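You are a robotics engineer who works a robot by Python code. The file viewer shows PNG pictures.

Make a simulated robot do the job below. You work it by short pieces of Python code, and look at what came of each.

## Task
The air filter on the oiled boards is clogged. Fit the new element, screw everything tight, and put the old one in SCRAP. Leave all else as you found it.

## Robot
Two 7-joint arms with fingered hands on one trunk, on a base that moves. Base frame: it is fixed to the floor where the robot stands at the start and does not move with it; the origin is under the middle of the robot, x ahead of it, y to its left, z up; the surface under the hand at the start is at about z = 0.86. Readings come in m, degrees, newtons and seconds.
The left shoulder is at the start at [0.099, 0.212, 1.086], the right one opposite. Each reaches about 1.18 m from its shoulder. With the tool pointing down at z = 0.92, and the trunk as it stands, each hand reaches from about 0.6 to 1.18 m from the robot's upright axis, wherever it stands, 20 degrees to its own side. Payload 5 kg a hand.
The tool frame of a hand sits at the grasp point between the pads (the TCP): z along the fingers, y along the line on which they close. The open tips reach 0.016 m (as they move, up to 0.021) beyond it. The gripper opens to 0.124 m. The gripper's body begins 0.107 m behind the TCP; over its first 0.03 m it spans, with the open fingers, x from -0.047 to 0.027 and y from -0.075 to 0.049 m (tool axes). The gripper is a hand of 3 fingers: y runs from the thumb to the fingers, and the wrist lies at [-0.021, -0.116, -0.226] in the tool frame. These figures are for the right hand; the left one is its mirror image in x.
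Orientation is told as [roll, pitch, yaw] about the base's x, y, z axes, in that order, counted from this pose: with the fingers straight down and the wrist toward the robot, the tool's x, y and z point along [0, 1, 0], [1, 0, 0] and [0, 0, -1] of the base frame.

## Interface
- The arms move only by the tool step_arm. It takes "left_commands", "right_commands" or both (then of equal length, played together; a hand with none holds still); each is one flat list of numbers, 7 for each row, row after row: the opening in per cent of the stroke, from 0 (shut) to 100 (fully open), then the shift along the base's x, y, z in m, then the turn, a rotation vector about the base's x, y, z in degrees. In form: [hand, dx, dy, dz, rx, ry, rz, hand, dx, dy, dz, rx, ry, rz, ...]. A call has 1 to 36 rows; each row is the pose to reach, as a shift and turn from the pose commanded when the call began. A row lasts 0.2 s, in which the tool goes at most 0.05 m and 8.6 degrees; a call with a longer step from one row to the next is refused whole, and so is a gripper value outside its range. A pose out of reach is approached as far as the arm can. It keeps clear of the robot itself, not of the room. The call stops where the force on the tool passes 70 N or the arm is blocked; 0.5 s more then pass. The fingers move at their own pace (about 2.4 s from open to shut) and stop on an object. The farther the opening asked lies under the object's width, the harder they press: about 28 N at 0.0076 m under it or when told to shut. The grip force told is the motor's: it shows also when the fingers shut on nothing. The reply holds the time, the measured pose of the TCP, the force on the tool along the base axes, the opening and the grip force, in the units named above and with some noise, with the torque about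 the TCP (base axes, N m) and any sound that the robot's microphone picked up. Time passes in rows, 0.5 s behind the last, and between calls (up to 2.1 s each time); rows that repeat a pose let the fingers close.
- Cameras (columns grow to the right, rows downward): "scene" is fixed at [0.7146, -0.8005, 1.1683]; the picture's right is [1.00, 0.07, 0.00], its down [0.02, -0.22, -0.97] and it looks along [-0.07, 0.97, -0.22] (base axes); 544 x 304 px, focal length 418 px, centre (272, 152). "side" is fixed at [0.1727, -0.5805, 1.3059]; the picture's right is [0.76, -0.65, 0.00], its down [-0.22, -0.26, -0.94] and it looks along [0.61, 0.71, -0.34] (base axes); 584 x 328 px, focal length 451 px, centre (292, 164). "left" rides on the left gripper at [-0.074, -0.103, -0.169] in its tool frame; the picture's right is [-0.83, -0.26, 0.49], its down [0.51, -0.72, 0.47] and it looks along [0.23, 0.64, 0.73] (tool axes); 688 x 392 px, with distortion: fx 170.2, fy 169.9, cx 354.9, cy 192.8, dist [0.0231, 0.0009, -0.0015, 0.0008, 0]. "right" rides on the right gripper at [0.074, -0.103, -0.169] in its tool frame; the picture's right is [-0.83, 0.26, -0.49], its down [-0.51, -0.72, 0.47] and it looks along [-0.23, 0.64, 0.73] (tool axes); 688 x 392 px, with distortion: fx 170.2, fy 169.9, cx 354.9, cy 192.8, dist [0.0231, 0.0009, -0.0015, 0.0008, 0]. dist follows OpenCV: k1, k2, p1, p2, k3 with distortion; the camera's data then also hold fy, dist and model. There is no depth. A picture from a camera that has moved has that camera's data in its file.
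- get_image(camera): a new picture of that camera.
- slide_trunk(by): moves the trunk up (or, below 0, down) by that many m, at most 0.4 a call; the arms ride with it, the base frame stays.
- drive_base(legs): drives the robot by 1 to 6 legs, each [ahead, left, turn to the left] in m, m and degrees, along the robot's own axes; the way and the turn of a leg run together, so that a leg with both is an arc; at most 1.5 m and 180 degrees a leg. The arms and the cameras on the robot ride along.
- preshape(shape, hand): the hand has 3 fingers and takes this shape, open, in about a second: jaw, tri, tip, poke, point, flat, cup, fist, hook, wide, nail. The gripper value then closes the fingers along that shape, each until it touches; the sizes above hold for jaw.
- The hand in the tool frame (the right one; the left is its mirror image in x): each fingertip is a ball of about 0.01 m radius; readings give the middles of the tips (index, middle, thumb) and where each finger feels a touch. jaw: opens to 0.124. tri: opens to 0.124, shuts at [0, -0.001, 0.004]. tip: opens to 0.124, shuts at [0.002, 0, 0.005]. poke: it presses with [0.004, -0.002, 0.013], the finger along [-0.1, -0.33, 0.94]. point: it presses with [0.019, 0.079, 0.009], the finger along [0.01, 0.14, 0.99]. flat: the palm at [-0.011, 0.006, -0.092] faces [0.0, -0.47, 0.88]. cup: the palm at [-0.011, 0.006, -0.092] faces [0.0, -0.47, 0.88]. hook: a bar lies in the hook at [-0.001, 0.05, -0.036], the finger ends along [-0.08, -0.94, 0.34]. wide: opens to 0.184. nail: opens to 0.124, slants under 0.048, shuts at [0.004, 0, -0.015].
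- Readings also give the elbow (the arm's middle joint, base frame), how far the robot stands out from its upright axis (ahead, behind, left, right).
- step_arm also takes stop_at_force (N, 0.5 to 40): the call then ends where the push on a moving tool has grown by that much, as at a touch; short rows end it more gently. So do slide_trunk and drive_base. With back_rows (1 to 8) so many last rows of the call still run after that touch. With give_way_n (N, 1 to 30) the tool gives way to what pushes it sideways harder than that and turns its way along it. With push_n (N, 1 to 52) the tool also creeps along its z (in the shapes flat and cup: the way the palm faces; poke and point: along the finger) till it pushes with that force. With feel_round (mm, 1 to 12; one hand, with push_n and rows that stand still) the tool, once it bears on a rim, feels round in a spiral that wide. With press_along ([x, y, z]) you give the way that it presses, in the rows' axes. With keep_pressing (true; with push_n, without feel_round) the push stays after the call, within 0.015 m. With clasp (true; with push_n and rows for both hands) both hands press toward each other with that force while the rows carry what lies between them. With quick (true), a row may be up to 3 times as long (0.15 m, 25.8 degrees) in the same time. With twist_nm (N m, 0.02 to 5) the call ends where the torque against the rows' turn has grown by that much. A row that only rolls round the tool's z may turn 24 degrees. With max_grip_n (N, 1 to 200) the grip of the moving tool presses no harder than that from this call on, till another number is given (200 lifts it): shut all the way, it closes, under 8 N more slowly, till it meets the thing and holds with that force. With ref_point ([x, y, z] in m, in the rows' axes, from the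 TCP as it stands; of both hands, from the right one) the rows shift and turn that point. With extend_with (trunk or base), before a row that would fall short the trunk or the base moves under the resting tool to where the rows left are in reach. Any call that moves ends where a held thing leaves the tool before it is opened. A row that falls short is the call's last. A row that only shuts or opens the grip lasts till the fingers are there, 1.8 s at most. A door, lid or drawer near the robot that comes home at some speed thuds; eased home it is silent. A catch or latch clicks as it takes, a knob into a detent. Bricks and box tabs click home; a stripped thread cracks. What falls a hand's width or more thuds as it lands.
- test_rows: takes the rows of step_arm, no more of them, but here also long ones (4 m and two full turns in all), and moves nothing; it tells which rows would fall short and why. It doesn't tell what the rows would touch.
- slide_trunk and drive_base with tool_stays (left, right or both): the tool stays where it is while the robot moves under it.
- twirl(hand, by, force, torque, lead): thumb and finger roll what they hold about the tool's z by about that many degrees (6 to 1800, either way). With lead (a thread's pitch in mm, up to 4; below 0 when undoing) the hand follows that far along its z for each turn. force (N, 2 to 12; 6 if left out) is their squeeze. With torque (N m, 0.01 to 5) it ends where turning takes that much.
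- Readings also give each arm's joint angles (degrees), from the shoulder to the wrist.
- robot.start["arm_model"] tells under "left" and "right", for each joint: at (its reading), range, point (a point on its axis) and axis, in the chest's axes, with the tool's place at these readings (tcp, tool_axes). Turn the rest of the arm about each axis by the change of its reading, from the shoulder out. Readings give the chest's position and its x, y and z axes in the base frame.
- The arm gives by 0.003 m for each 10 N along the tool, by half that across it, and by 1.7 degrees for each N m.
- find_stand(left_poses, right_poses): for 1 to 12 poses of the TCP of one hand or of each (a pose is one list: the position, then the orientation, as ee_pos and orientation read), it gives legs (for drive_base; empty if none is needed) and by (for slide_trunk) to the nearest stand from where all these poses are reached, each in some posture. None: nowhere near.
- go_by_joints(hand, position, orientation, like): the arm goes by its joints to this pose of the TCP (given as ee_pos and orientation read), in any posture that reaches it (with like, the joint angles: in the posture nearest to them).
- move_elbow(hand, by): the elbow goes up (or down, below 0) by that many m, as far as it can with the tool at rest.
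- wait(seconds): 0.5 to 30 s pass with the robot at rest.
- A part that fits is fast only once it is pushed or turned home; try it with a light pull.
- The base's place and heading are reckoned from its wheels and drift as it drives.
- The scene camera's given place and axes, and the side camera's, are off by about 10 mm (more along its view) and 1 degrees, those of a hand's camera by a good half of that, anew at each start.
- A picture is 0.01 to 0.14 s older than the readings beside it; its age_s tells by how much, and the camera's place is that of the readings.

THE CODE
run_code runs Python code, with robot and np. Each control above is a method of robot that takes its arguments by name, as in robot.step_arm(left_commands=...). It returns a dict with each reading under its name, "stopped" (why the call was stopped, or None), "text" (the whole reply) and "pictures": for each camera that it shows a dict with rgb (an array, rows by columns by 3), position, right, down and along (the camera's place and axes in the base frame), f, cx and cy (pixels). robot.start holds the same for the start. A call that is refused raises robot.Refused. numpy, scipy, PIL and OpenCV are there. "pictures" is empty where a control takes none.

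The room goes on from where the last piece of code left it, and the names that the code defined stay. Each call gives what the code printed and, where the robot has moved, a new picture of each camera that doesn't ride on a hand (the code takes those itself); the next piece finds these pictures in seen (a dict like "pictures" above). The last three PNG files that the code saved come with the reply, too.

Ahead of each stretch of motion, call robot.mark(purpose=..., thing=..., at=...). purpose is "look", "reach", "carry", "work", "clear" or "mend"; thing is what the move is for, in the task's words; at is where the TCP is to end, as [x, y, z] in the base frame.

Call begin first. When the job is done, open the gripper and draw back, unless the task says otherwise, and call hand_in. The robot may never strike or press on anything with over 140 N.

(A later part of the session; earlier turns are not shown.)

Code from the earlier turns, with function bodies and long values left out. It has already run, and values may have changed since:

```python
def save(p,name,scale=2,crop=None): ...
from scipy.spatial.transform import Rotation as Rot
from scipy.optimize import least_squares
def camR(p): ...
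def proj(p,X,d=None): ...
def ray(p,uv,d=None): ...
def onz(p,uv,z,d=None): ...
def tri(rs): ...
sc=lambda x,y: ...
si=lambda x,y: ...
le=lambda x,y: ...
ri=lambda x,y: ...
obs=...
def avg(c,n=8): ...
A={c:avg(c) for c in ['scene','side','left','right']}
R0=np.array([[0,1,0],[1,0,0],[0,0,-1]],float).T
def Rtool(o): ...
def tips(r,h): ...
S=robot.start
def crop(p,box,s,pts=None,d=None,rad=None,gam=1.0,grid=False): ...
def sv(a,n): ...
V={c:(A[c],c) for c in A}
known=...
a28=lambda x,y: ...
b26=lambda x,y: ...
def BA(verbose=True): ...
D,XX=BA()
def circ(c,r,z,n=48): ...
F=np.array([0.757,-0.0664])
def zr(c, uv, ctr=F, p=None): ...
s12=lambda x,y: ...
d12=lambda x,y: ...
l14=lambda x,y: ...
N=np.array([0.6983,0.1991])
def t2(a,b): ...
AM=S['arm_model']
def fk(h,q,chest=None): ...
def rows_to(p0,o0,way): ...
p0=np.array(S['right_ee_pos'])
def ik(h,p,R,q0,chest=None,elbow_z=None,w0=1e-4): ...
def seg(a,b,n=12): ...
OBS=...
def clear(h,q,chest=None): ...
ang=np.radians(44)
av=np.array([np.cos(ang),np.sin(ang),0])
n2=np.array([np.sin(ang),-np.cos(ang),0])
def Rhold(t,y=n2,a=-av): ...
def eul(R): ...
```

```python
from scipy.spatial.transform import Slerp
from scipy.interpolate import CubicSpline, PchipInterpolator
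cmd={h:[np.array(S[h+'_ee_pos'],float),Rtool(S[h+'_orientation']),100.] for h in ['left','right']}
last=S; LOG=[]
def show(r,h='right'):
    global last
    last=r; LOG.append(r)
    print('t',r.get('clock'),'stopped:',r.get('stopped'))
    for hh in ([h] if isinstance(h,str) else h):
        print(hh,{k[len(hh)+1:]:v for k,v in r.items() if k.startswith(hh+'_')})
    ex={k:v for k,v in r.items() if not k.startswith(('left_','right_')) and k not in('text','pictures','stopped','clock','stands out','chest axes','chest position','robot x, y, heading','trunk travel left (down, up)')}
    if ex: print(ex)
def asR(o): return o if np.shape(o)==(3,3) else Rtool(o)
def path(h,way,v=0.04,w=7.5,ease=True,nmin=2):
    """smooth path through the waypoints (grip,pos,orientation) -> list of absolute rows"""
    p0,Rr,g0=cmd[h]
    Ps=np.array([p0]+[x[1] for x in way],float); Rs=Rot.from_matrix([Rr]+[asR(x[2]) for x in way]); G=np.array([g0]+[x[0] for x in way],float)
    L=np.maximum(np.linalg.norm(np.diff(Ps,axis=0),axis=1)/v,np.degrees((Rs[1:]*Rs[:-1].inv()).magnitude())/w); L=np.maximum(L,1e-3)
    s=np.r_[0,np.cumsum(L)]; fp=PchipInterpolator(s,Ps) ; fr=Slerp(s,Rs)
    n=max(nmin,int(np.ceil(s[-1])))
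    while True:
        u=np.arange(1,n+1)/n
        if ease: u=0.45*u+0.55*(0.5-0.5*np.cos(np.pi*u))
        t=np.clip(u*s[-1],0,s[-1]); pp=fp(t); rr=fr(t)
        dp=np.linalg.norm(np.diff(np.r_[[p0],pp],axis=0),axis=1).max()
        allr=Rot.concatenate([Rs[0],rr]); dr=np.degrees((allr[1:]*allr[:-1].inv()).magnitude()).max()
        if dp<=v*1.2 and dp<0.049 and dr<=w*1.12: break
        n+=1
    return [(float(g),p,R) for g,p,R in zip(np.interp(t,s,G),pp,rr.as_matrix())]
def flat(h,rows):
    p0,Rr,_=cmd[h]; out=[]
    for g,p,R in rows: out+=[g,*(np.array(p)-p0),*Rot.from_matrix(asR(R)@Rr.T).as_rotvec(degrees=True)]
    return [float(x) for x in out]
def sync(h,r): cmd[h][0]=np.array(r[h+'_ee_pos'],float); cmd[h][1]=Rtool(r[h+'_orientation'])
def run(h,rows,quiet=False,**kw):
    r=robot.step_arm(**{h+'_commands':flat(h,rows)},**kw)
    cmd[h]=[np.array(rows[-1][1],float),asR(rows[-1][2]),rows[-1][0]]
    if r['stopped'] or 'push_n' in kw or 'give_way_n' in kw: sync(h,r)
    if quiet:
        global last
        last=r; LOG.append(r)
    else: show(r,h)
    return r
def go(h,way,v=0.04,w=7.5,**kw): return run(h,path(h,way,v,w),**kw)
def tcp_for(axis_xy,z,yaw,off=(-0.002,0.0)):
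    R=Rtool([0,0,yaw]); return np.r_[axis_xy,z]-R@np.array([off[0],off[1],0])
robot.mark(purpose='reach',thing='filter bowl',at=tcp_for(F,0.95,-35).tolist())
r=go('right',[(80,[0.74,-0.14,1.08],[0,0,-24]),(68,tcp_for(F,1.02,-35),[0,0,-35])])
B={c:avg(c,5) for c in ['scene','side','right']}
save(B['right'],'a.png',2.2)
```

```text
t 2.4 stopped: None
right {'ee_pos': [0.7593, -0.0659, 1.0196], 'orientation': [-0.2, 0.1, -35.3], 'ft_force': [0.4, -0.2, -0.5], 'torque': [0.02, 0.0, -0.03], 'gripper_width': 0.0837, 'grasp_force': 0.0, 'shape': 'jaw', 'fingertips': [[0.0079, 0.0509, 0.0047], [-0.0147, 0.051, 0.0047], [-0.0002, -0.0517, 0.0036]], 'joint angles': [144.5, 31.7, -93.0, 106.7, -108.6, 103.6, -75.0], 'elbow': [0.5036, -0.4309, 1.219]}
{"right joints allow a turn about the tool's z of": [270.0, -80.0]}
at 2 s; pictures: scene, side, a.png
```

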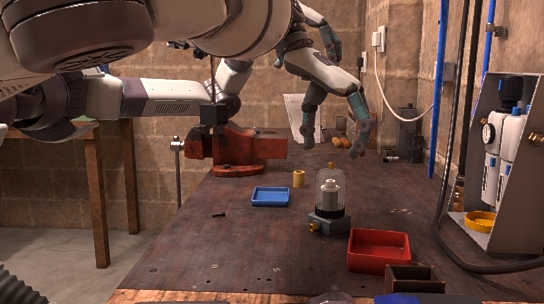

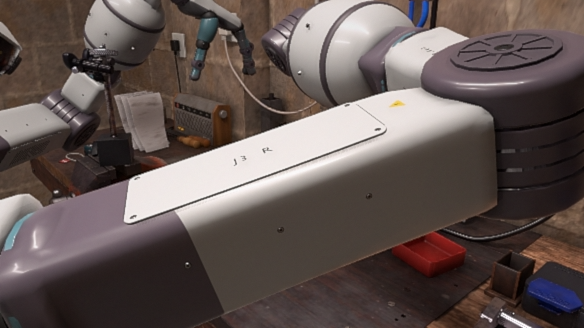

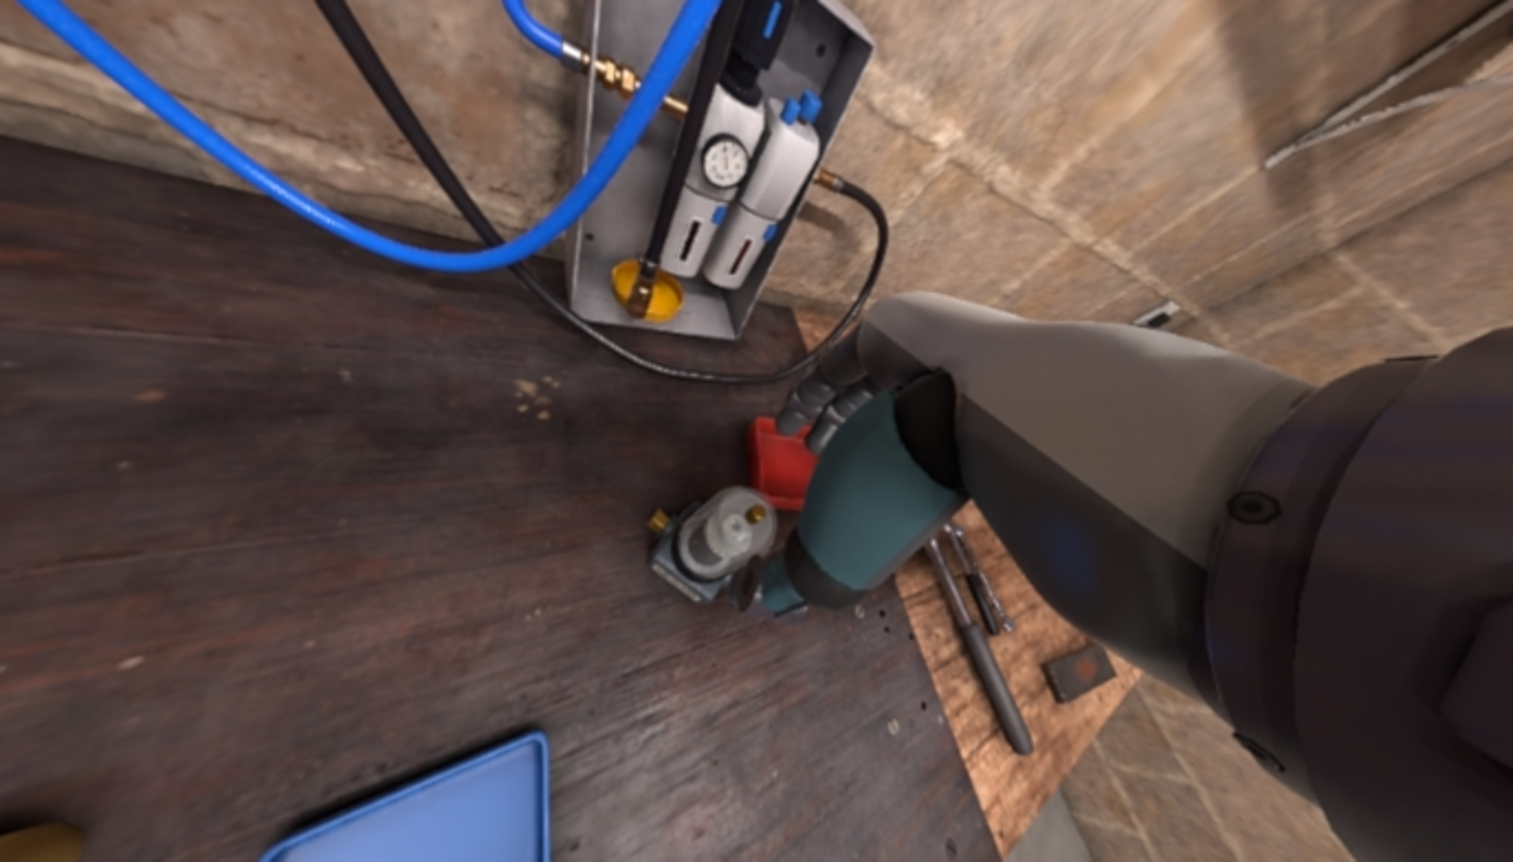

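```python
B['left']=avg('left',5)
T1=tips(last,'right'); print(T1)
pp=np.r_[[XX['drain'],XX['nuttop']],circ(F,0.018,0.9413,24),circ(F,0.027,0.906,24)]
sv(crop(B['scene'],(290,110,380,240),9,np.r_[T1],d=D['scene'],rad=0.01,gam=.7),'a.png')
sv(crop(B['right'],(285,170,395,290),10,np.r_[pp,T1],d=D['right'],gam=.7),'b.png')
sv(crop(B['left'],(480,0,688,200),6,np.r_[pp,T1],d=D['left'],gam=.7),'c.png')
```

```text
[[ 0.80539017 -0.08887408  1.01478362]
 [ 0.7924124  -0.10737654  1.01486234]
 [ 0.71697779 -0.03619466  1.01609096]]
at 2 s; pictures: a.png, b.png, c.png
```

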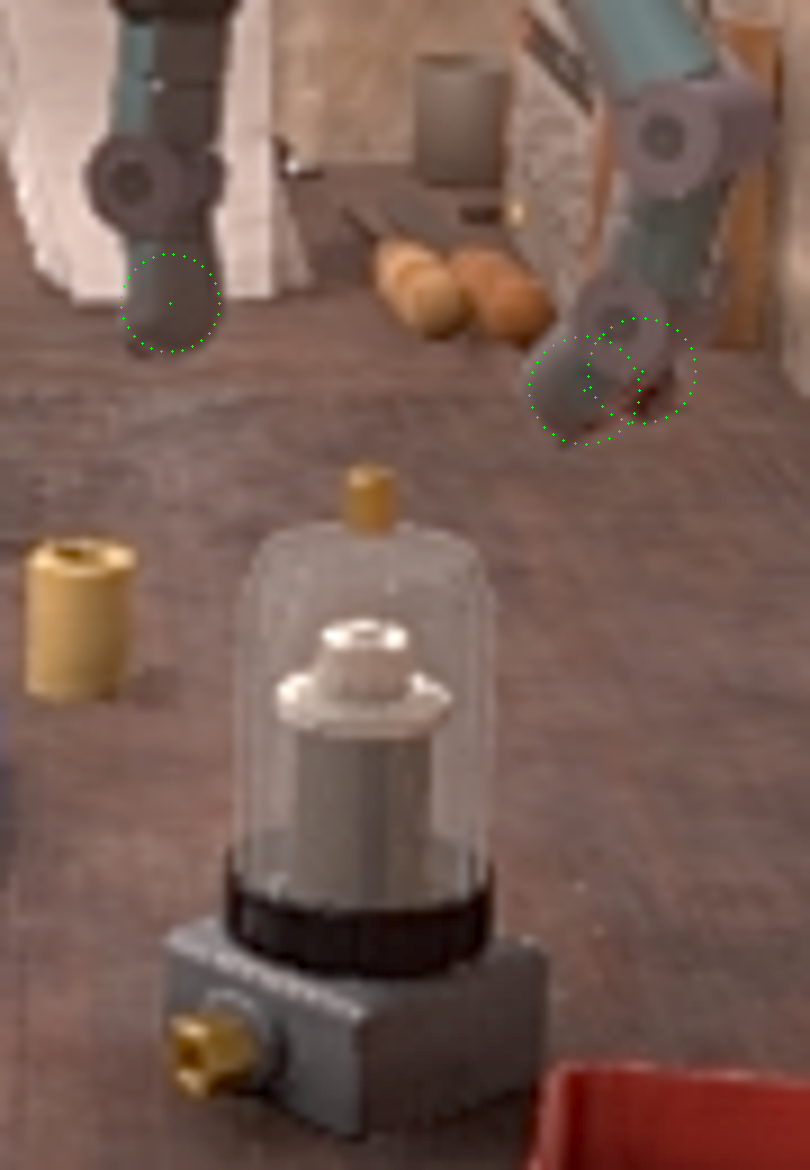

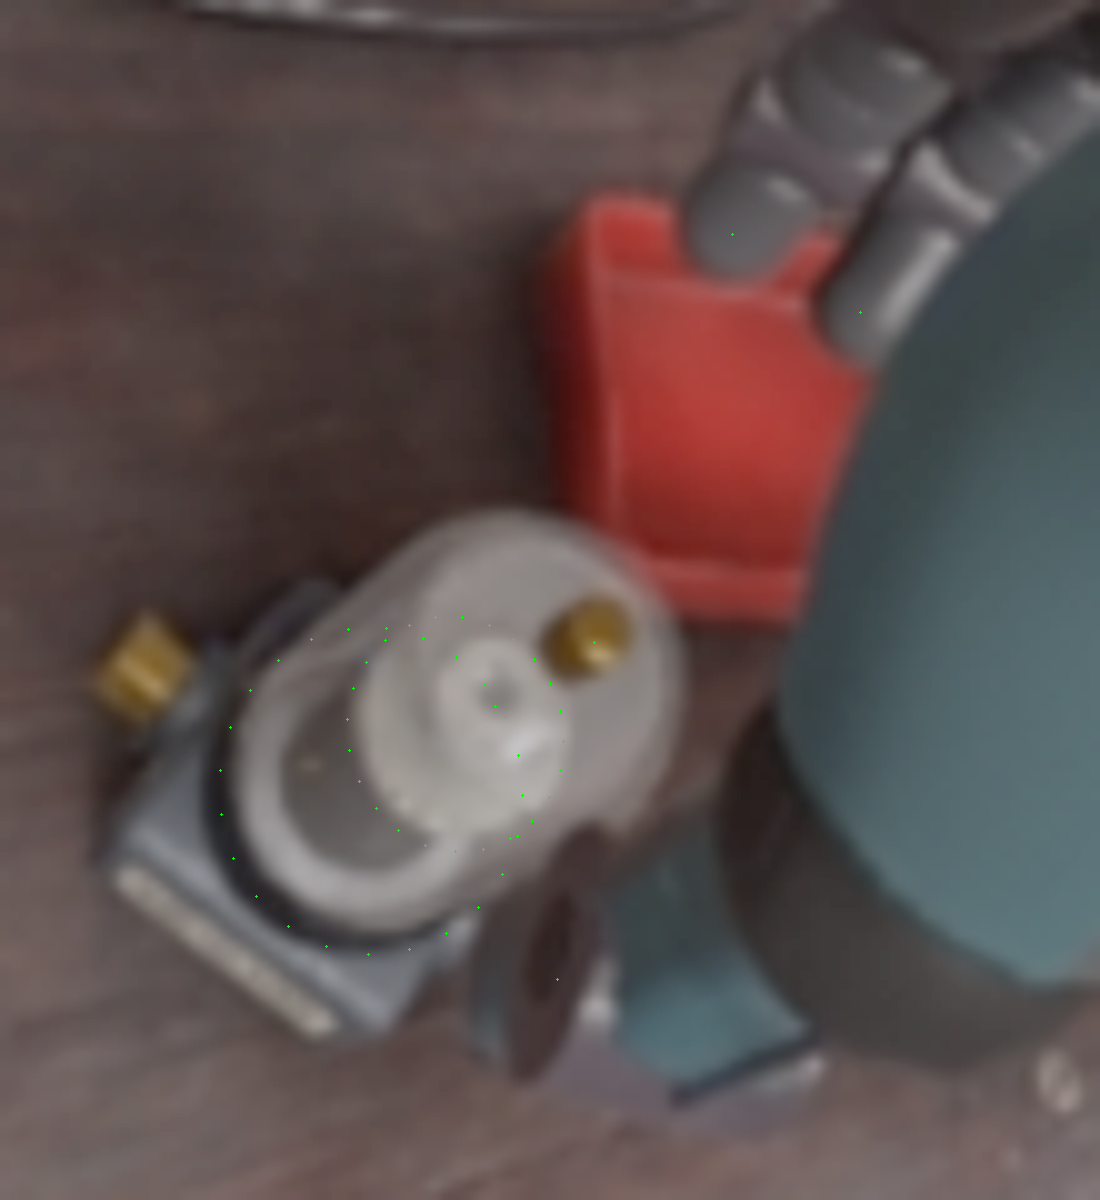

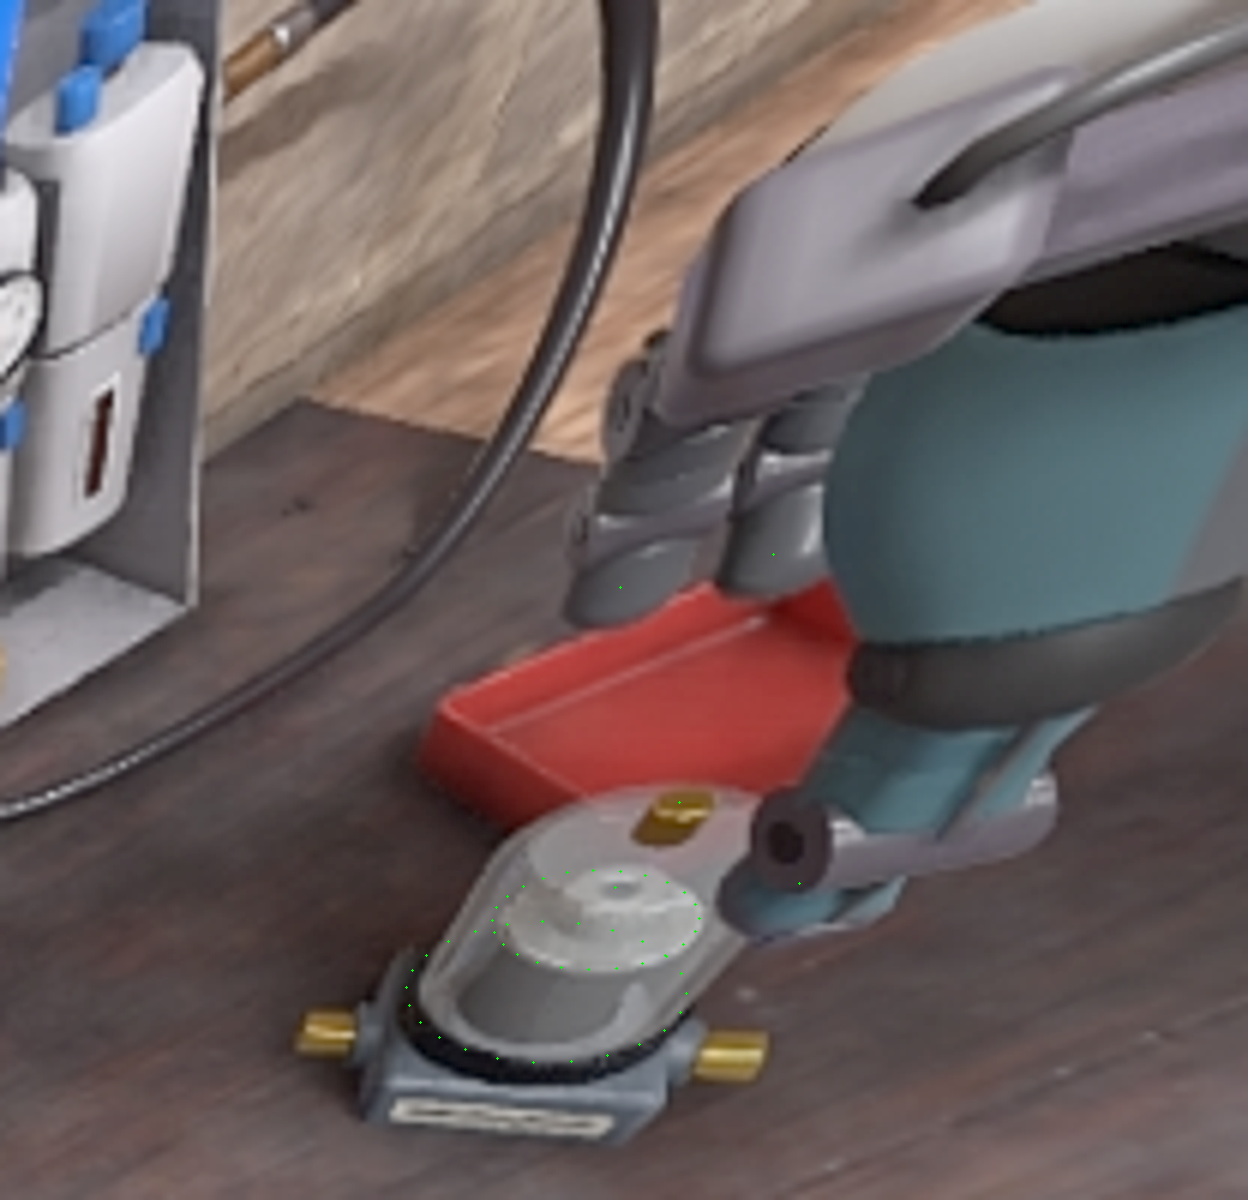

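```python
def avg(c,n=6):
    ims=[robot.get_image(camera=c)['pictures'][c] for i in range(n)]
    p=dict(ims[-1]); p['rgb']=np.mean([i['rgb'] for i in ims],0).round().astype(np.uint8)
    for k in ['position','right','down','along']: p[k]=np.mean([i[k] for i in ims],0)
    p['sd']=np.std([i['position'] for i in ims],0)
    return p
B['right']=avg('right',8); print(B['right']['sd'])
V['r1']=(B['right'],'right'); V['l1']=(B['left'],'left')
obs['drain']['r1']=(285+60.0,170+63.2); obs['nuttop']['r1']=(285+49.7,170+69.2)
known+=[('scene',T1[2],(290+170/9,110+305/9),0.7),('scene',T1[1],(290+575/9,110+385/9),0.8),('l1',T1[0],(480+635/6,582/6),1.5),('l1',T1[1],(480+778/6,552/6),1.5)]
obs['ts1']['r1']=(285+105.8,170+108.3); obs['stain']['r1']=(527/2.2,388/2.2)
D,XX=BA(False); print(XX['drain'],XX['nuttop'],XX['newtop'],XX['ts1'])
F=(XX['drain'][:2]+XX['nuttop'][:2])/2
r=go('right',[(58,tcp_for(F,0.948,-35),[0,0,-35])],v=0.025)
robot.mark(purpose='work',thing='filter bowl',at=tcp_for(F,0.948,-35).tolist())
r=run('right',[(33,cmd['right'][0],cmd['right'][1])]*2)
C={c:avg(c,3) for c in ['scene','right','left']}
sv(crop(C['scene'],(290,130,380,245),8,gam=.7),'a.png')
sv(crop(C['right'],(285,150,415,290),7,gam=.7),'b.png')
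```

```text
[1.11022302e-16 1.38777878e-17 0.00000000e+00]
[ 0.75750776 -0.06660213  0.98775965] [ 0.7577035  -0.06651741  0.95480372] [0.69926124 0.19939523 0.89848918] [ 0.67008031 -0.22706764  0.86144724]
t 3.7 stopped: None
right {'ee_pos': [0.7591, -0.0658, 0.9479], 'orientation': [-0.1, -0.1, -35.1], 'ft_force': [-0.4, 0.0, -0.1], 'torque': [-0.03, -0.02, -0.01], 'gripper_width': 0.0722, 'grasp_force': 0.1, 'shape': 'jaw', 'fingertips': [[0.0078, 0.0458, 0.0051], [-0.0144, 0.0446, 0.0054], [-0.0002, -0.0458, 0.0037]], 'joint angles': [139.6, 32.1, -95.7, 109.0, -113.5, 100.8, -71.6], 'elbow': [0.5132, -0.4359, 1.1813]}
{"right joints allow a turn about the tool's z of": [260.0, -80.0]}
t 5.5 stopped: None
right {'ee_pos': [0.7596, -0.0655, 0.9474], 'orientation': [-0.2, -0.1, -35.1], 'ft_force': [0.3, 0.4, 0.3], 'mean force': [-0.34, 0.18, 0.0], 'torque': [-0.02, -0.02, 0.03], 'gripper_width': 0.042, 'grasp_force': 6.7, 'shape': 'jaw', 'fingertips': [[0.0079, 0.0303, 0.0041], [-0.0161, 0.0302, 0.0047], [-0.0002, -0.0339, 0.0044]], 'touch': [[0.006, 0.0232, 0.0054], [-0.0128, 0.0219, 0.0051], [-0.0007, -0.0255, 0.0038]], 'joint angles': [139.6, 32.1, -95.8, 108.9, -113.6, 100.8, -71.7], 'elbow': [0.5132, -0.4359, 1.1813]}
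{"right joints allow a turn about the tool's z of": [260.0, -80.0]}
at 5 s; pictures: scene, side, a.png, b.png
```

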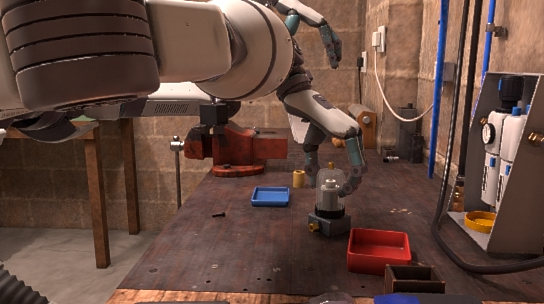

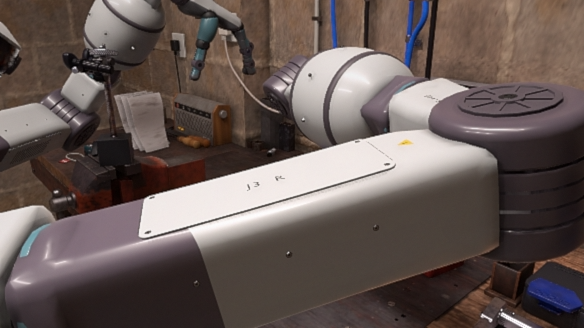

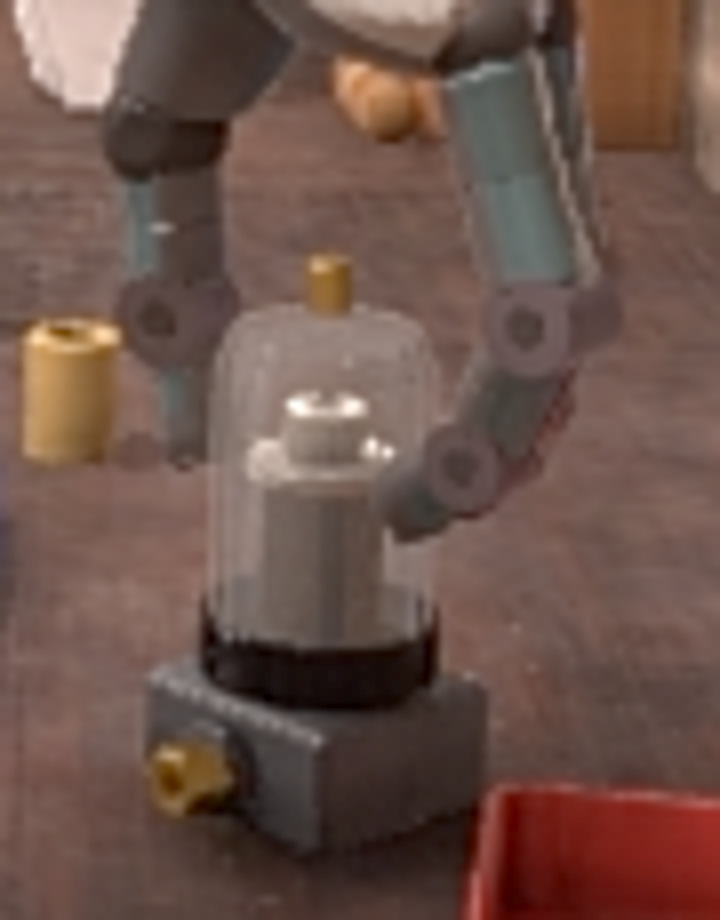

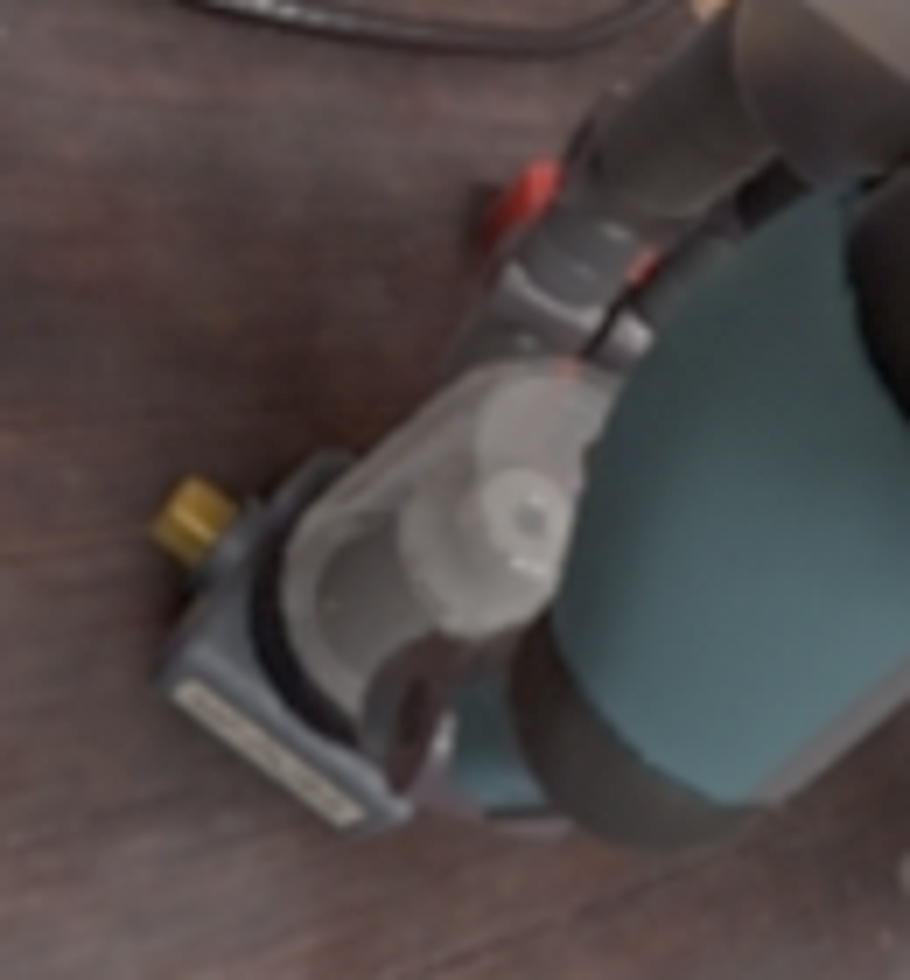

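```python
def arc(y0,y1,z0,z1,g,step=12,off=(-0.002,0),ctr=None):
    ctr=F if ctr is None else ctr
    n=max(1,int(np.ceil(abs(y1-y0)/step)))
    return [(g,tcp_for(ctr,z0+(z1-z0)*i/n,y0+(y1-y0)*i/n,off),Rtool([0,0,y0+(y1-y0)*i/n])) for i in range(1,n+1)]
r=run('right',[(22,cmd['right'][0],cmd['right'][1])]+arc(-35,-21,0.948,0.948,22,step=3.5),twist_nm=1.2)
print(r['text'])
C2={c:avg(c,3) for c in ['scene','right','left']}
sv(np.hstack([crop(C['scene'],(290,150,380,245),8,gam=.7),crop(C2['scene'],(290,150,380,245),8,gam=.7)]),'a.png')
sv(np.hstack([crop(C['left'],(520,110,630,200),7,gam=.7),crop(C2['left'],(520,110,630,200),7,gam=.7)]),'b.png')
```

```text
t 7.0 stopped: None
right {'ee_pos': [0.7591, -0.0657, 0.9473], 'orientation': [-0.5, 0.0, -21.3], 'ft_force': [-1.3, 0.2, 0.4], 'torque': [-0.02, 0.03, -0.05], 'gripper_width': 0.0392, 'grasp_force': 28.0, 'shape': 'jaw', 'fingertips': [[0.0086, 0.0292, 0.005], [-0.0143, 0.0292, 0.0052], [0.0012, -0.0341, 0.004]], 'touch': [[0.007, 0.0232, 0.0054], [-0.0126, 0.0221, 0.0048], [0.0002, -0.0262, 0.0044]], 'joint angles': [140.6, 35.4, -96.0, 111.7, -115.0, 92.7, -83.7], 'elbow': [0.4985, -0.461, 1.1809]}
{"right joints allow a turn about the tool's z of": [280.0, -70.0]}
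clock: 7.0
left_ee_pos: [0.7124, 0.2998, 1.1601]
left_orientation: [-0.2, 0.0, 0.0]
left_ft_force: [0.1, -0.4, 0.4]
left_torque: [0.04, 0.0, 0.02]
left_gripper_width: 0.1237
left_grasp_force: 0.1
left_shape: jaw
left_fingertips: [[-0.0092, 0.0712, 0.0043], [0.0163, 0.0707, 0.0057], [-0.0004, -0.0718, 0.0017]]
left_joint angles: [114.2, 47.6, -30.8, 109.3, 64.4, -115.4, 39.1]
left_elbow: [0.4341, 0.5496, 1.0421]
right_ee_pos: [0.7591, -0.0657, 0.9473]
right_orientation: [-0.5, 0.0, -21.3]
right_ft_force: [-1.3, 0.2, 0.4]
right_torque: [-0.02, 0.03, -0.05]
right_gripper_width: 0.0392
right_grasp_force: 28.0
right_shape: jaw
right_fingertips: [[0.0086, 0.0292, 0.005], [-0.0143, 0.0292, 0.0052], [0.0012, -0.0341, 0.004]]
right_touch: [[0.007, 0.0232, 0.0054], [-0.0126, 0.0221, 0.0048], [0.0002, -0.0262, 0.0044]]
right_joint angles: [140.6, 35.4, -96.0, 111.7, -115.0, 92.7, -83.7]
right_elbow: [0.4985, -0.461, 1.1809]
right joints allow a turn about the tool's z of: [280.0, -70.0]
trunk travel left (down, up): [-0.275, 0.288]
robot x, y, heading: [0.0004, -0.0006, 0.2]
stands out: [0.828, 0.297, 0.65, 0.538]
chest position: [0.0834, -0.0007, 1.0955]
chest axes: [[0.8059, 0.0001, -0.592], [-0.0001, 1.0, 0.0001], [0.592, -0.0001, 0.8059]]
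at 7 s; pictures: scene, side, a.png, b.png
```

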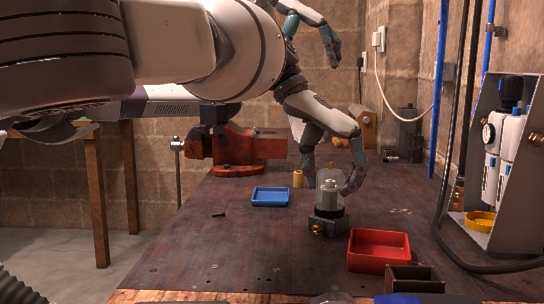

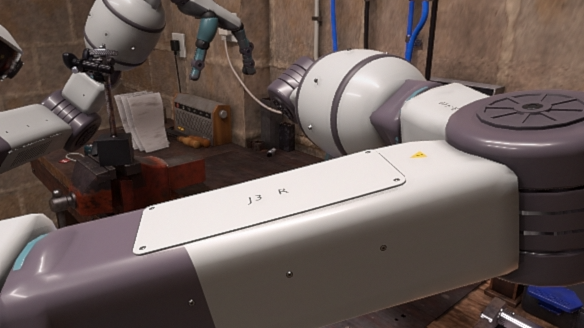

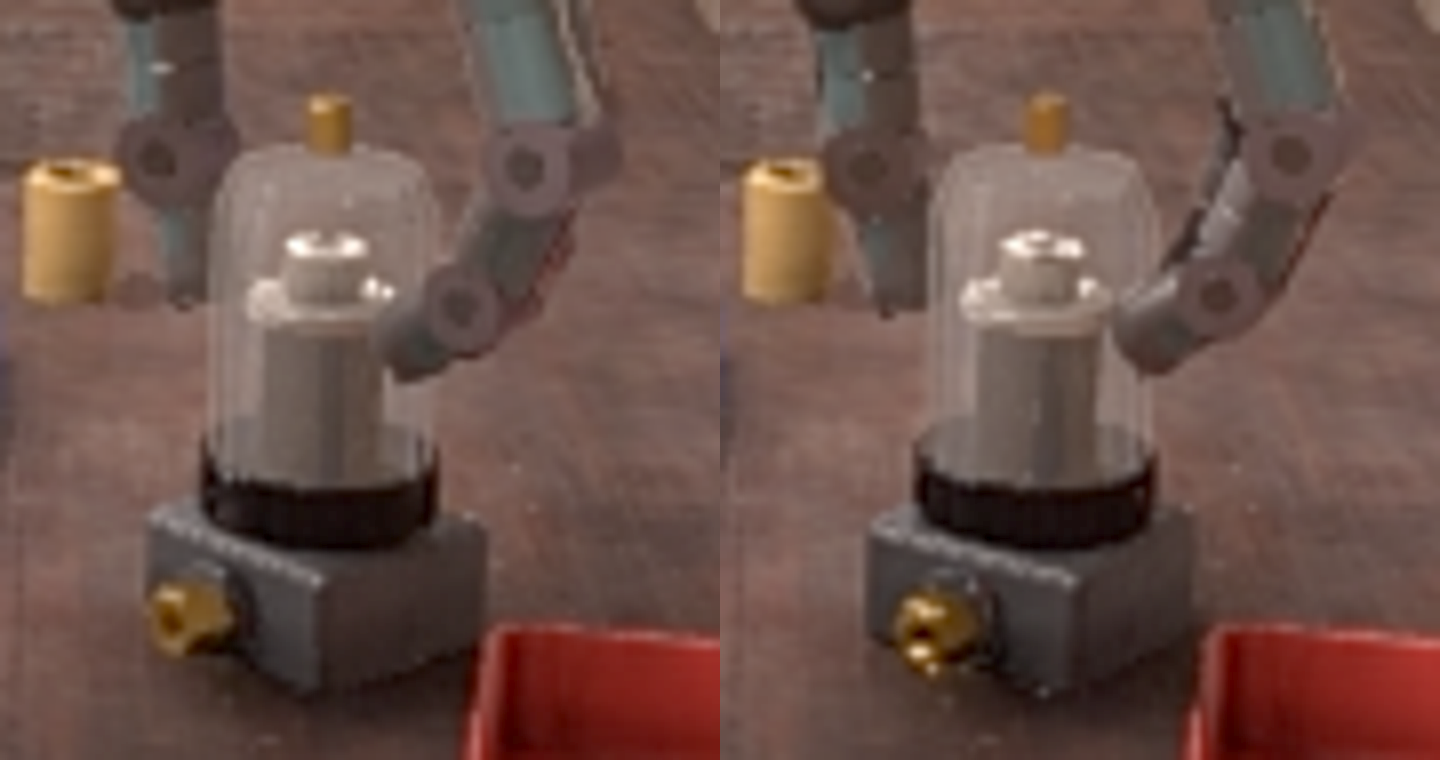

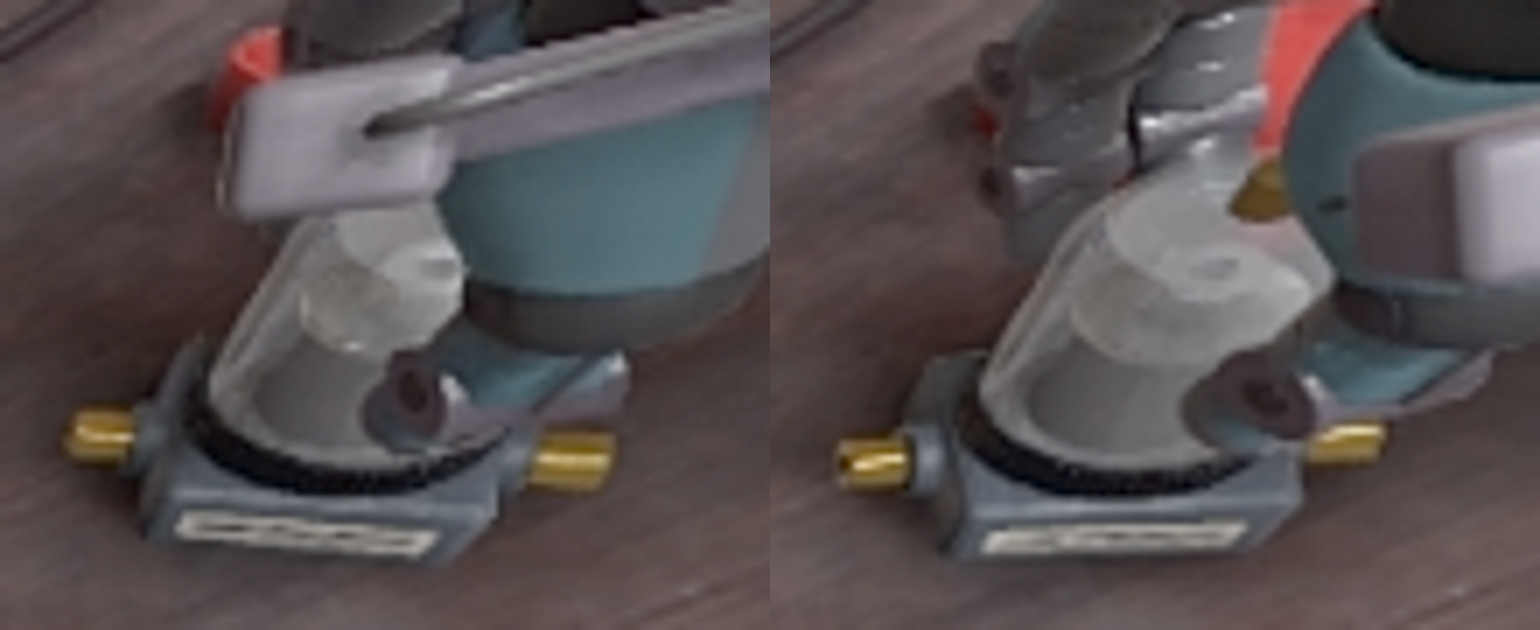

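```python
sv(np.hstack([crop(B['scene'],(155,10,295,185),6,gam=.7)]),'a.png')
sv(crop(C2['side'],(30,20,210,200),6,gam=.7),'b.png')
save(C2['left'],'c.png',2)
```

```text
Traceback (most recent call last):
  File "code15", line 3, in <module>
    sv(crop(C2['side'],(30,20,210,200),6,gam=.7),'b.png')
            ~~^^^^^^^^
KeyError: 'side'
at 7 s; pictures: a.png
```

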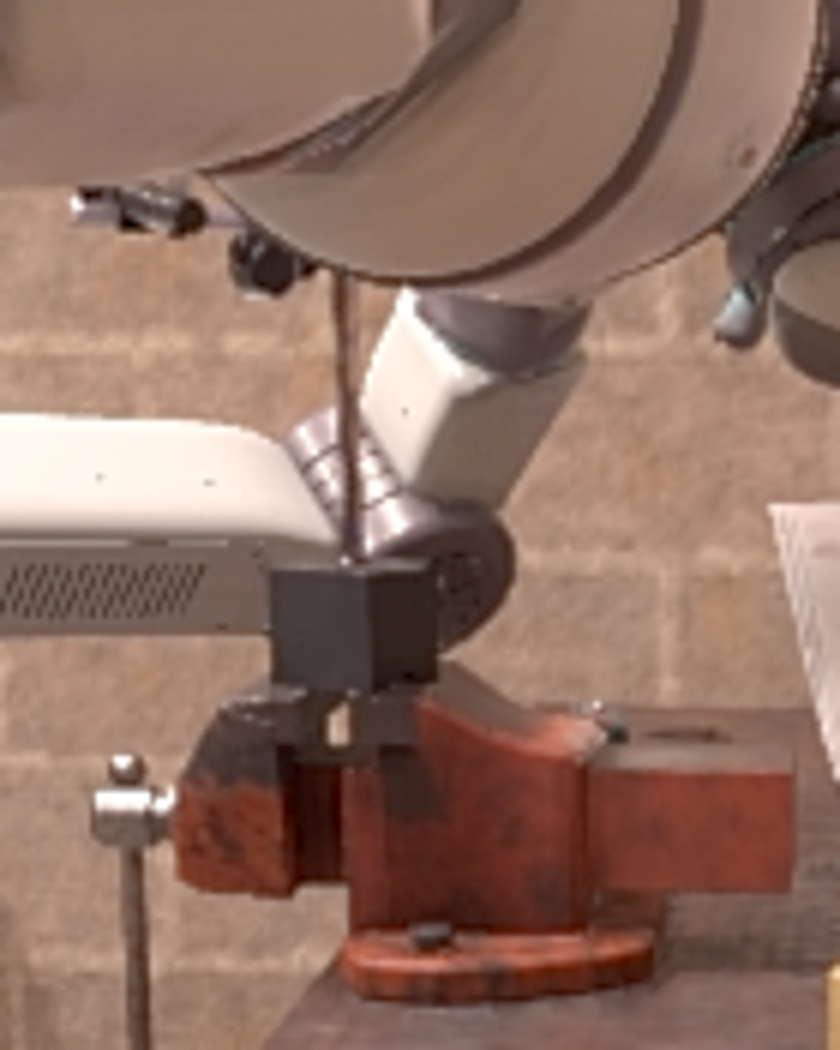

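```python
s6=lambda x,y:(140+x/6,y/6); d5=lambda x,y:(20+x/5,20+y/5)
print('rod base',t2((155+349/6,10+563/6),d5(467,582)))
print('rod top',t2(s6(428,216),d5(412,130)))
print('arm end',t2(s6(170,270),d5(272,248)))
print('knob',t2(s6(185,230),d5(235,195)))
print('dial',t2(s6(272,198),d5(410,160)))
print('dialend',t2(s6(275,275),d5(455,240)))
print('clampknob',t2(s6(350,320),d5(385,280)))
print('box near corner top',t2((155+370/6,10+575/6),d5(550,592)),'left',t2((155+272/6,10+572/6),d5(388,605)))
print('jaw near',t2(s6(420,755),d5(480,745)), t2(s6(505,760),d5(605,718)))
print('hump',t2(s6(530,720),d5(660,682)))
print('tail',t2(s6(882,830),d5(927,700)),t2(s6(882,950),d5(927,803)))
print('paper',t2(s6(862,566),d5(535,390)),t2(s6(1062,570),d5(698,365)))
print('left cam tail', onz(A['left'],(805/2,588/2),0.957,D['left']),onz(A['left'],(750/2,606/2),0.957,D['left']))
```

```text
rod base (array([0.463, 0.326, 1.05 ]), [0.3, 0.3])
rod top (array([0.464, 0.322, 1.228]), [0.3, 0.3])
arm end (array([0.38 , 0.22 , 1.202]), [0.0, 0.0])
knob (array([0.379, 0.246, 1.218]), [1.1, 1.1])
dial (array([0.425, 0.211, 1.228]), [0.8, 0.8])
dialend (array([0.43 , 0.195, 1.201]), [1.8, 1.8])
clampknob (array([0.436, 0.286, 1.181]), [2.6, 2.6])
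box near corner top (array([0.481, 0.286, 1.05 ]), [0.9, 0.9]) left (array([0.429, 0.32 , 1.047]), [0.7, 0.7])
jaw near (array([0.454, 0.31 , 0.989]), [3.2, 3.2]) (array([0.498, 0.289, 0.994]), [0.4, 0.4])
hump (array([0.514, 0.265, 1.014]), [1.8, 1.8])
tail (array([0.664, 0.319, 0.958]), [1.7, 1.7]) (array([0.665, 0.328, 0.901]), [0.3, 0.3])
paper (array([0.638, 0.702, 1.048]), [0.0, 0.0]) (array([0.758, 0.747, 1.042]), [0.8, 0.8])
left cam tail [0.66167016 0.31993986 0.957     ] [0.66574929 0.37906866 0.957     ]
at 7 s; pictures: none, as the robot has not moved
```

```python
OBS=np.r_[seg([0.463,0.325,1.0],[0.464,0.323,1.23]),seg([0.463,0.325,1.19],[0.38,0.22,1.205]),seg([0.379,0.246,1.218],[0.43,0.195,1.22]),
  np.array([[0.481,0.286,1.05],[0.429,0.32,1.05],[0.497,0.33,1.05],[0.445,0.364,1.05]]),seg([0.48,0.29,0.995],[0.48,0.41,0.995],5),seg([0.43,0.29,0.99],[0.43,0.41,0.99],5),seg([0.52,0.32,1.0],[0.665,0.32,0.96],6),seg([0.52,0.38,1.0],[0.665,0.38,0.96],6)]
def chest_at(dx,dy,base=None):
    b=base or last; return {'chest axes':b['chest axes'],'chest position':np.array(b['chest position'])+[dx,dy,0]}
def Rp(t,psi):
    # left hand pointing toward heading psi, tilted t from straight down
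    ps=np.radians(psi); a=np.array([np.cos(ps),np.sin(ps),0]); y=np.array([-np.sin(ps),np.cos(ps),0]); return Rhold(t,y,a)
AX=58
for dx,dy in [(0,0.15),(0,0.22),(0,0.28),(0.05,0.2)]:
    ch=chest_at(dx,dy); print('base',dx,dy)
    for name,p,R in [('hold55',np.r_[F+0.01*np.array([.53,.85]),0.878],Rp(55,AX-180)),('hold45',np.r_[F+0.01*np.array([.53,.85]),0.878],Rp(45,AX-180)),('fit',np.r_[F,0.99],Rp(45,AX-180)),('fit',np.r_[F,0.93],Rp(45,AX-180)),('pick',np.r_[N,0.888],Rp(45,-150))]:
        for ez in [1.08,1.17,1.26]:
            q,e=ik('left',p,R,[121,36,-88,89,121,-48,7],ch,elbow_z=ez); pts=fk('left',q,ch)[0]
            print('  ',name,ez,q.round(0),round(e,4),pts[3].round(2),pts[5].round(2),[float(v) for v in clear('left',q,ch)])
```

```text
base 0 0.15
   hold55 1.08 [ 127.   26. -102.   90.  132.  -21.   20.] 0.0 [0.54 0.54 1.08] [0.77 0.17 0.99] [0.122, 0.072]
   hold55 1.17 [ 136.   23. -115.   90.  164.  -16.   -4.] 0.0001 [0.55 0.52 1.14] [0.77 0.17 0.99] [0.137, 0.096]
   hold55 1.26 [ 136.   23. -115.   90.  164.  -16.   -4.] 0.0005 [0.55 0.52 1.14] [0.77 0.17 0.99] [0.137, 0.097]
   hold45 1.08 [126.  26. -98.  92. 106. -28.  39.] 0.0 [0.55 0.54 1.08] [0.76 0.15 1.02] [0.12, 0.089]
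   hold45 1.17 [ 139.   22. -116.   92.  134.  -17.   22.] 0.0 [0.55 0.51 1.17] [0.76 0.15 1.02] [0.142, 0.126]
   hold45 1.26 [ 145.   19. -125.   92.  164.  -13.   -2.] 0.0002 [0.54 0.49 1.22] [0.76 0.15 1.02] [0.135, 0.144]
   fit 1.08 [125.  25. -82.  92.  99. -42.  47.] 0.0 [0.55 0.53 1.08] [0.75 0.14 1.13] [0.118, 0.13]
   fit 1.17 [ 138.   25. -100.   92.  116.  -30.   40.] 0.0 [0.54 0.53 1.17] [0.75 0.14 1.13] [0.152, 0.188]
   fit 1.26 [ 151.   21. -118.   92.  147.  -20.   19.] 0.0 [0.52 0.5  1.26] [0.75 0.14 1.13] [0.15, 0.162]
   fit 1.08 [126.  26. -91.  93. 102. -35.  44.] 0.0 [0.55 0.54 1.08] [0.75 0.14 1.07] [0.12, 0.11]
   fit 1.17 [ 139.   24. -108.   93.  122.  -23.   35.] 0.0 [0.54 0.52 1.17] [0.75 0.14 1.07] [0.147, 0.156]
   fit 1.26 [ 150.   18. -125.   93.  164.  -15.    2.] 0.0 [0.53 0.48 1.25] [0.75 0.14 1.07] [0.135, 0.159]
   pick 1.08 [126.  45. -96.  91. 143. -60. -17.] 0.0 [0.46 0.68 1.08] [0.79 0.39 1.03] [0.204, 0.125]
   pick 1.17 [ 142.   42. -120.   91.  163.  -54.  -31.] 0.0 [0.47 0.66 1.17] [0.79 0.39 1.03] [0.222, 0.134]
   pick 1.26 [ 143.   41. -121.   91.  164.  -54.  -31.] 0.0003 [0.47 0.65 1.17] [0.79 0.39 1.03] [0.223, 0.135]
base 0 0.22
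   hold55 1.08 [ 127.   19. -102.   86.  128.  -20.   26.] 0.0 [0.56 0.55 1.08] [0.77 0.17 0.99] [0.139, 0.075]
   hold55 1.17 [ 136.   16. -115.   86.  164.  -14.   -1.] 0.0001 [0.56 0.53 1.14] [0.77 0.17 0.99] [0.158, 0.099]
   hold55 1.26 [ 136.   16. -115.   86.  164.  -14.   -1.] 0.0005 [0.56 0.53 1.15] [0.77 0.17 0.99] [0.158, 0.1]
   hold45 1.08 [126.  18. -98.  87. 102. -27.  45.] 0.0 [0.57 0.55 1.08] [0.76 0.15 1.02] [0.136, 0.091]
   hold45 1.17 [ 139.   15. -115.   87.  130.  -15.   29.] 0.0 [0.56 0.52 1.17] [0.76 0.15 1.02] [0.161, 0.127]
   hold45 1.26 [ 145.   11. -124.   87.  164.  -11.    2.] 0.0002 [0.56 0.5  1.22] [0.76 0.15 1.02] [0.156, 0.145]
   fit 1.08 [125.  18. -82.  87.  95. -42.  51.] 0.0 [0.57 0.54 1.08] [0.75 0.14 1.13] [0.133, 0.135]
   fit 1.17 [ 138.   17. -100.   87.  112.  -29.   46.] 0.0 [0.56 0.54 1.17] [0.75 0.14 1.13] [0.171, 0.191]
   fit 1.26 [ 150.   13. -117.   87.  145.  -19.   25.] 0.0 [0.54 0.51 1.26] [0.75 0.14 1.13] [0.171, 0.176]
   fit 1.08 [126.  18. -91.  88.  98. -34.  49.] 0.0 [0.57 0.54 1.08] [0.75 0.14 1.07] [0.135, 0.113]
   fit 1.17 [ 138.   16. -108.   88.  118.  -22.   41.] 0.0 [0.56 0.53 1.17] [0.75 0.14 1.07] [0.166, 0.158]
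   fit 1.26 [ 150.   11. -124.   88.  164.  -13.    6.] 0.0 [0.54 0.49 1.25] [0.75 0.14 1.07] [0.156, 0.17]
   pick 1.08 [126.  40. -96.  91. 142. -55. -13.] 0.0 [0.49 0.71 1.08] [0.79 0.39 1.03] [0.228, 0.131]
   pick 1.17 [ 141.   36. -118.   91.  163.  -49.  -27.] 0.0 [0.5  0.69 1.17] [0.79 0.39 1.03] [0.242, 0.138]
   pick 1.26 [ 142.   36. -119.   91.  164.  -49.  -28.] 0.0003 [0.5  0.68 1.18] [0.79 0.39 1.03] [0.243, 0.138]
base 0 0.28
   hold55 1.08 [ 127.   12. -102.   81.  126.  -19.   30.] 0.0 [0.57 0.56 1.08] [0.77 0.17 0.99] [0.156, 0.078]
   hold55 1.17 [ 135.    9. -115.   81.  164.  -13.    1.] 0.0001 [0.57 0.54 1.14] [0.77 0.17 0.99] [0.174, 0.1]
   hold55 1.26 [ 135.    9. -115.   81.  164.  -13.    1.] 0.0005 [0.57 0.54 1.14] [0.77 0.17 0.99] [0.175, 0.101]
   hold45 1.08 [126.  11. -98.  82. 100. -27.  48.] 0.0 [0.58 0.55 1.08] [0.76 0.15 1.02] [0.153, 0.093]
   hold45 1.17 [ 139.    8. -115.   82.  130.  -15.   32.] 0.0 [0.57 0.52 1.17] [0.76 0.15 1.02] [0.179, 0.128]
   hold45 1.26 [ 144.    5. -124.   82.  164.  -11.    5.] 0.0002 [0.56 0.5  1.21] [0.76 0.15 1.02] [0.174, 0.145]
   fit 1.08 [125.  11. -82.  82.  93. -42.  53.] 0.0 [0.58 0.55 1.08] [0.75 0.14 1.13] [0.15, 0.136]
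   fit 1.17 [137.  11. -99.  82. 111. -29.  48.] 0.0 [0.57 0.54 1.17] [0.75 0.14 1.13] [0.19, 0.192]
   fit 1.26 [ 150.    7. -117.   82.  146.  -18.   27.] 0.0 [0.55 0.51 1.26] [0.75 0.14 1.13] [0.187, 0.181]
   fit 1.08 [126.  11. -91.  82.  96. -34.  52.] 0.0 [0.58 0.55 1.08] [0.75 0.14 1.07] [0.152, 0.115]
   fit 1.17 [ 138.    9. -108.   82.  116.  -21.   44.] 0.0 [0.57 0.54 1.17] [0.75 0.14 1.07] [0.185, 0.159]
   fit 1.26 [ 149.    4. -124.   82.  164.  -13.    9.] 0.0 [0.55 0.5  1.25] [0.75 0.14 1.07] [0.172, 0.175]
   pick 1.08 [126.  34. -96.  90. 140. -52.  -9.] 0.0 [0.52 0.73 1.08] [0.79 0.39 1.03] [0.253, 0.134]
   pick 1.17 [ 140.   31. -117.   90.  163.  -46.  -25.] 0.0 [0.52 0.71 1.17] [0.79 0.39 1.03] [0.263, 0.141]
   pick 1.26 [ 141.   30. -118.   90.  164.  -45.  -25.] 0.0003 [0.52 0.71 1.17] [0.79 0.39 1.03] [0.264, 0.141]
base 0.05 0.2
   hold55 1.08 [ 127.   24. -102.   96.  112.  -17.   42.] 0.0 [0.6  0.57 1.08] [0.77 0.17 0.99] [0.132, 0.084]
   hold55 1.17 [ 138.   20. -117.   96.  164.   -8.   -1.] 0.0 [0.6  0.54 1.16] [0.77 0.17 0.99] [0.15, 0.111]
   hold55 1.26 [ 138.   20. -118.   96.  164.   -8.   -1.] 0.0005 [0.6  0.54 1.16] [0.77 0.17 0.99] [0.15, 0.111]
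   hold45 1.08 [126.  23. -98.  97.  91. -27.  57.] 0.0 [0.6  0.56 1.08] [0.76 0.15 1.02] [0.129, 0.097]
   hold45 1.17 [ 139.   19. -114.   97.  107.  -14.   52.] 0.0 [0.6  0.54 1.17] [0.76 0.15 1.02] [0.15, 0.13]
   hold45 1.26 [ 148.   14. -127.   97.  164.   -5.    3.] 0.0001 [0.59 0.5  1.24] [0.76 0.15 1.02] [0.146, 0.155]
   fit 1.08 [125.  22. -83.  97.  90. -41.  59.] 0.0 [0.61 0.56 1.08] [0.75 0.14 1.13] [0.126, 0.143]
   fit 1.17 [138.  22. -99.  97. 102. -29.  57.] 0.0 [0.6  0.56 1.17] [0.75 0.14 1.13] [0.158, 0.195]
   fit 1.26 [ 150.   18. -115.   97.  125.  -17.   43.] 0.0 [0.58 0.53 1.26] [0.75 0.14 1.13] [0.167, 0.211]
   fit 1.08 [126.  22. -91.  98.  89. -34.  59.] 0.0 [0.61 0.56 1.08] [0.75 0.14 1.07] [0.128, 0.12]
   fit 1.17 [ 138.   21. -106.   98.  102.  -21.   56.] 0.0 [0.6  0.55 1.17] [0.75 0.14 1.07] [0.154, 0.16]
   fit 1.26 [ 151.   15. -123.   98.  140.   -9.   29.] 0.0 [0.58 0.51 1.26] [0.75 0.14 1.07] [0.153, 0.192]
   pick 1.08 [126.  45. -96. 100. 140. -53. -10.] 0.0 [0.51 0.73 1.08] [0.79 0.39 1.03] [0.207, 0.134]
   pick 1.17 [ 142.   42. -118.  100.  159.  -46.  -24.] 0.0 [0.52 0.71 1.17] [0.79 0.39 1.03] [0.221, 0.141]
   pick 1.26 [ 145.   40. -123.  100.  164.  -45.  -28.] 0.0003 [0.52 0.7  1.19] [0.79 0.39 1.03] [0.224, 0.141]
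at 7 s; pictures: none, as the robot has not moved
```

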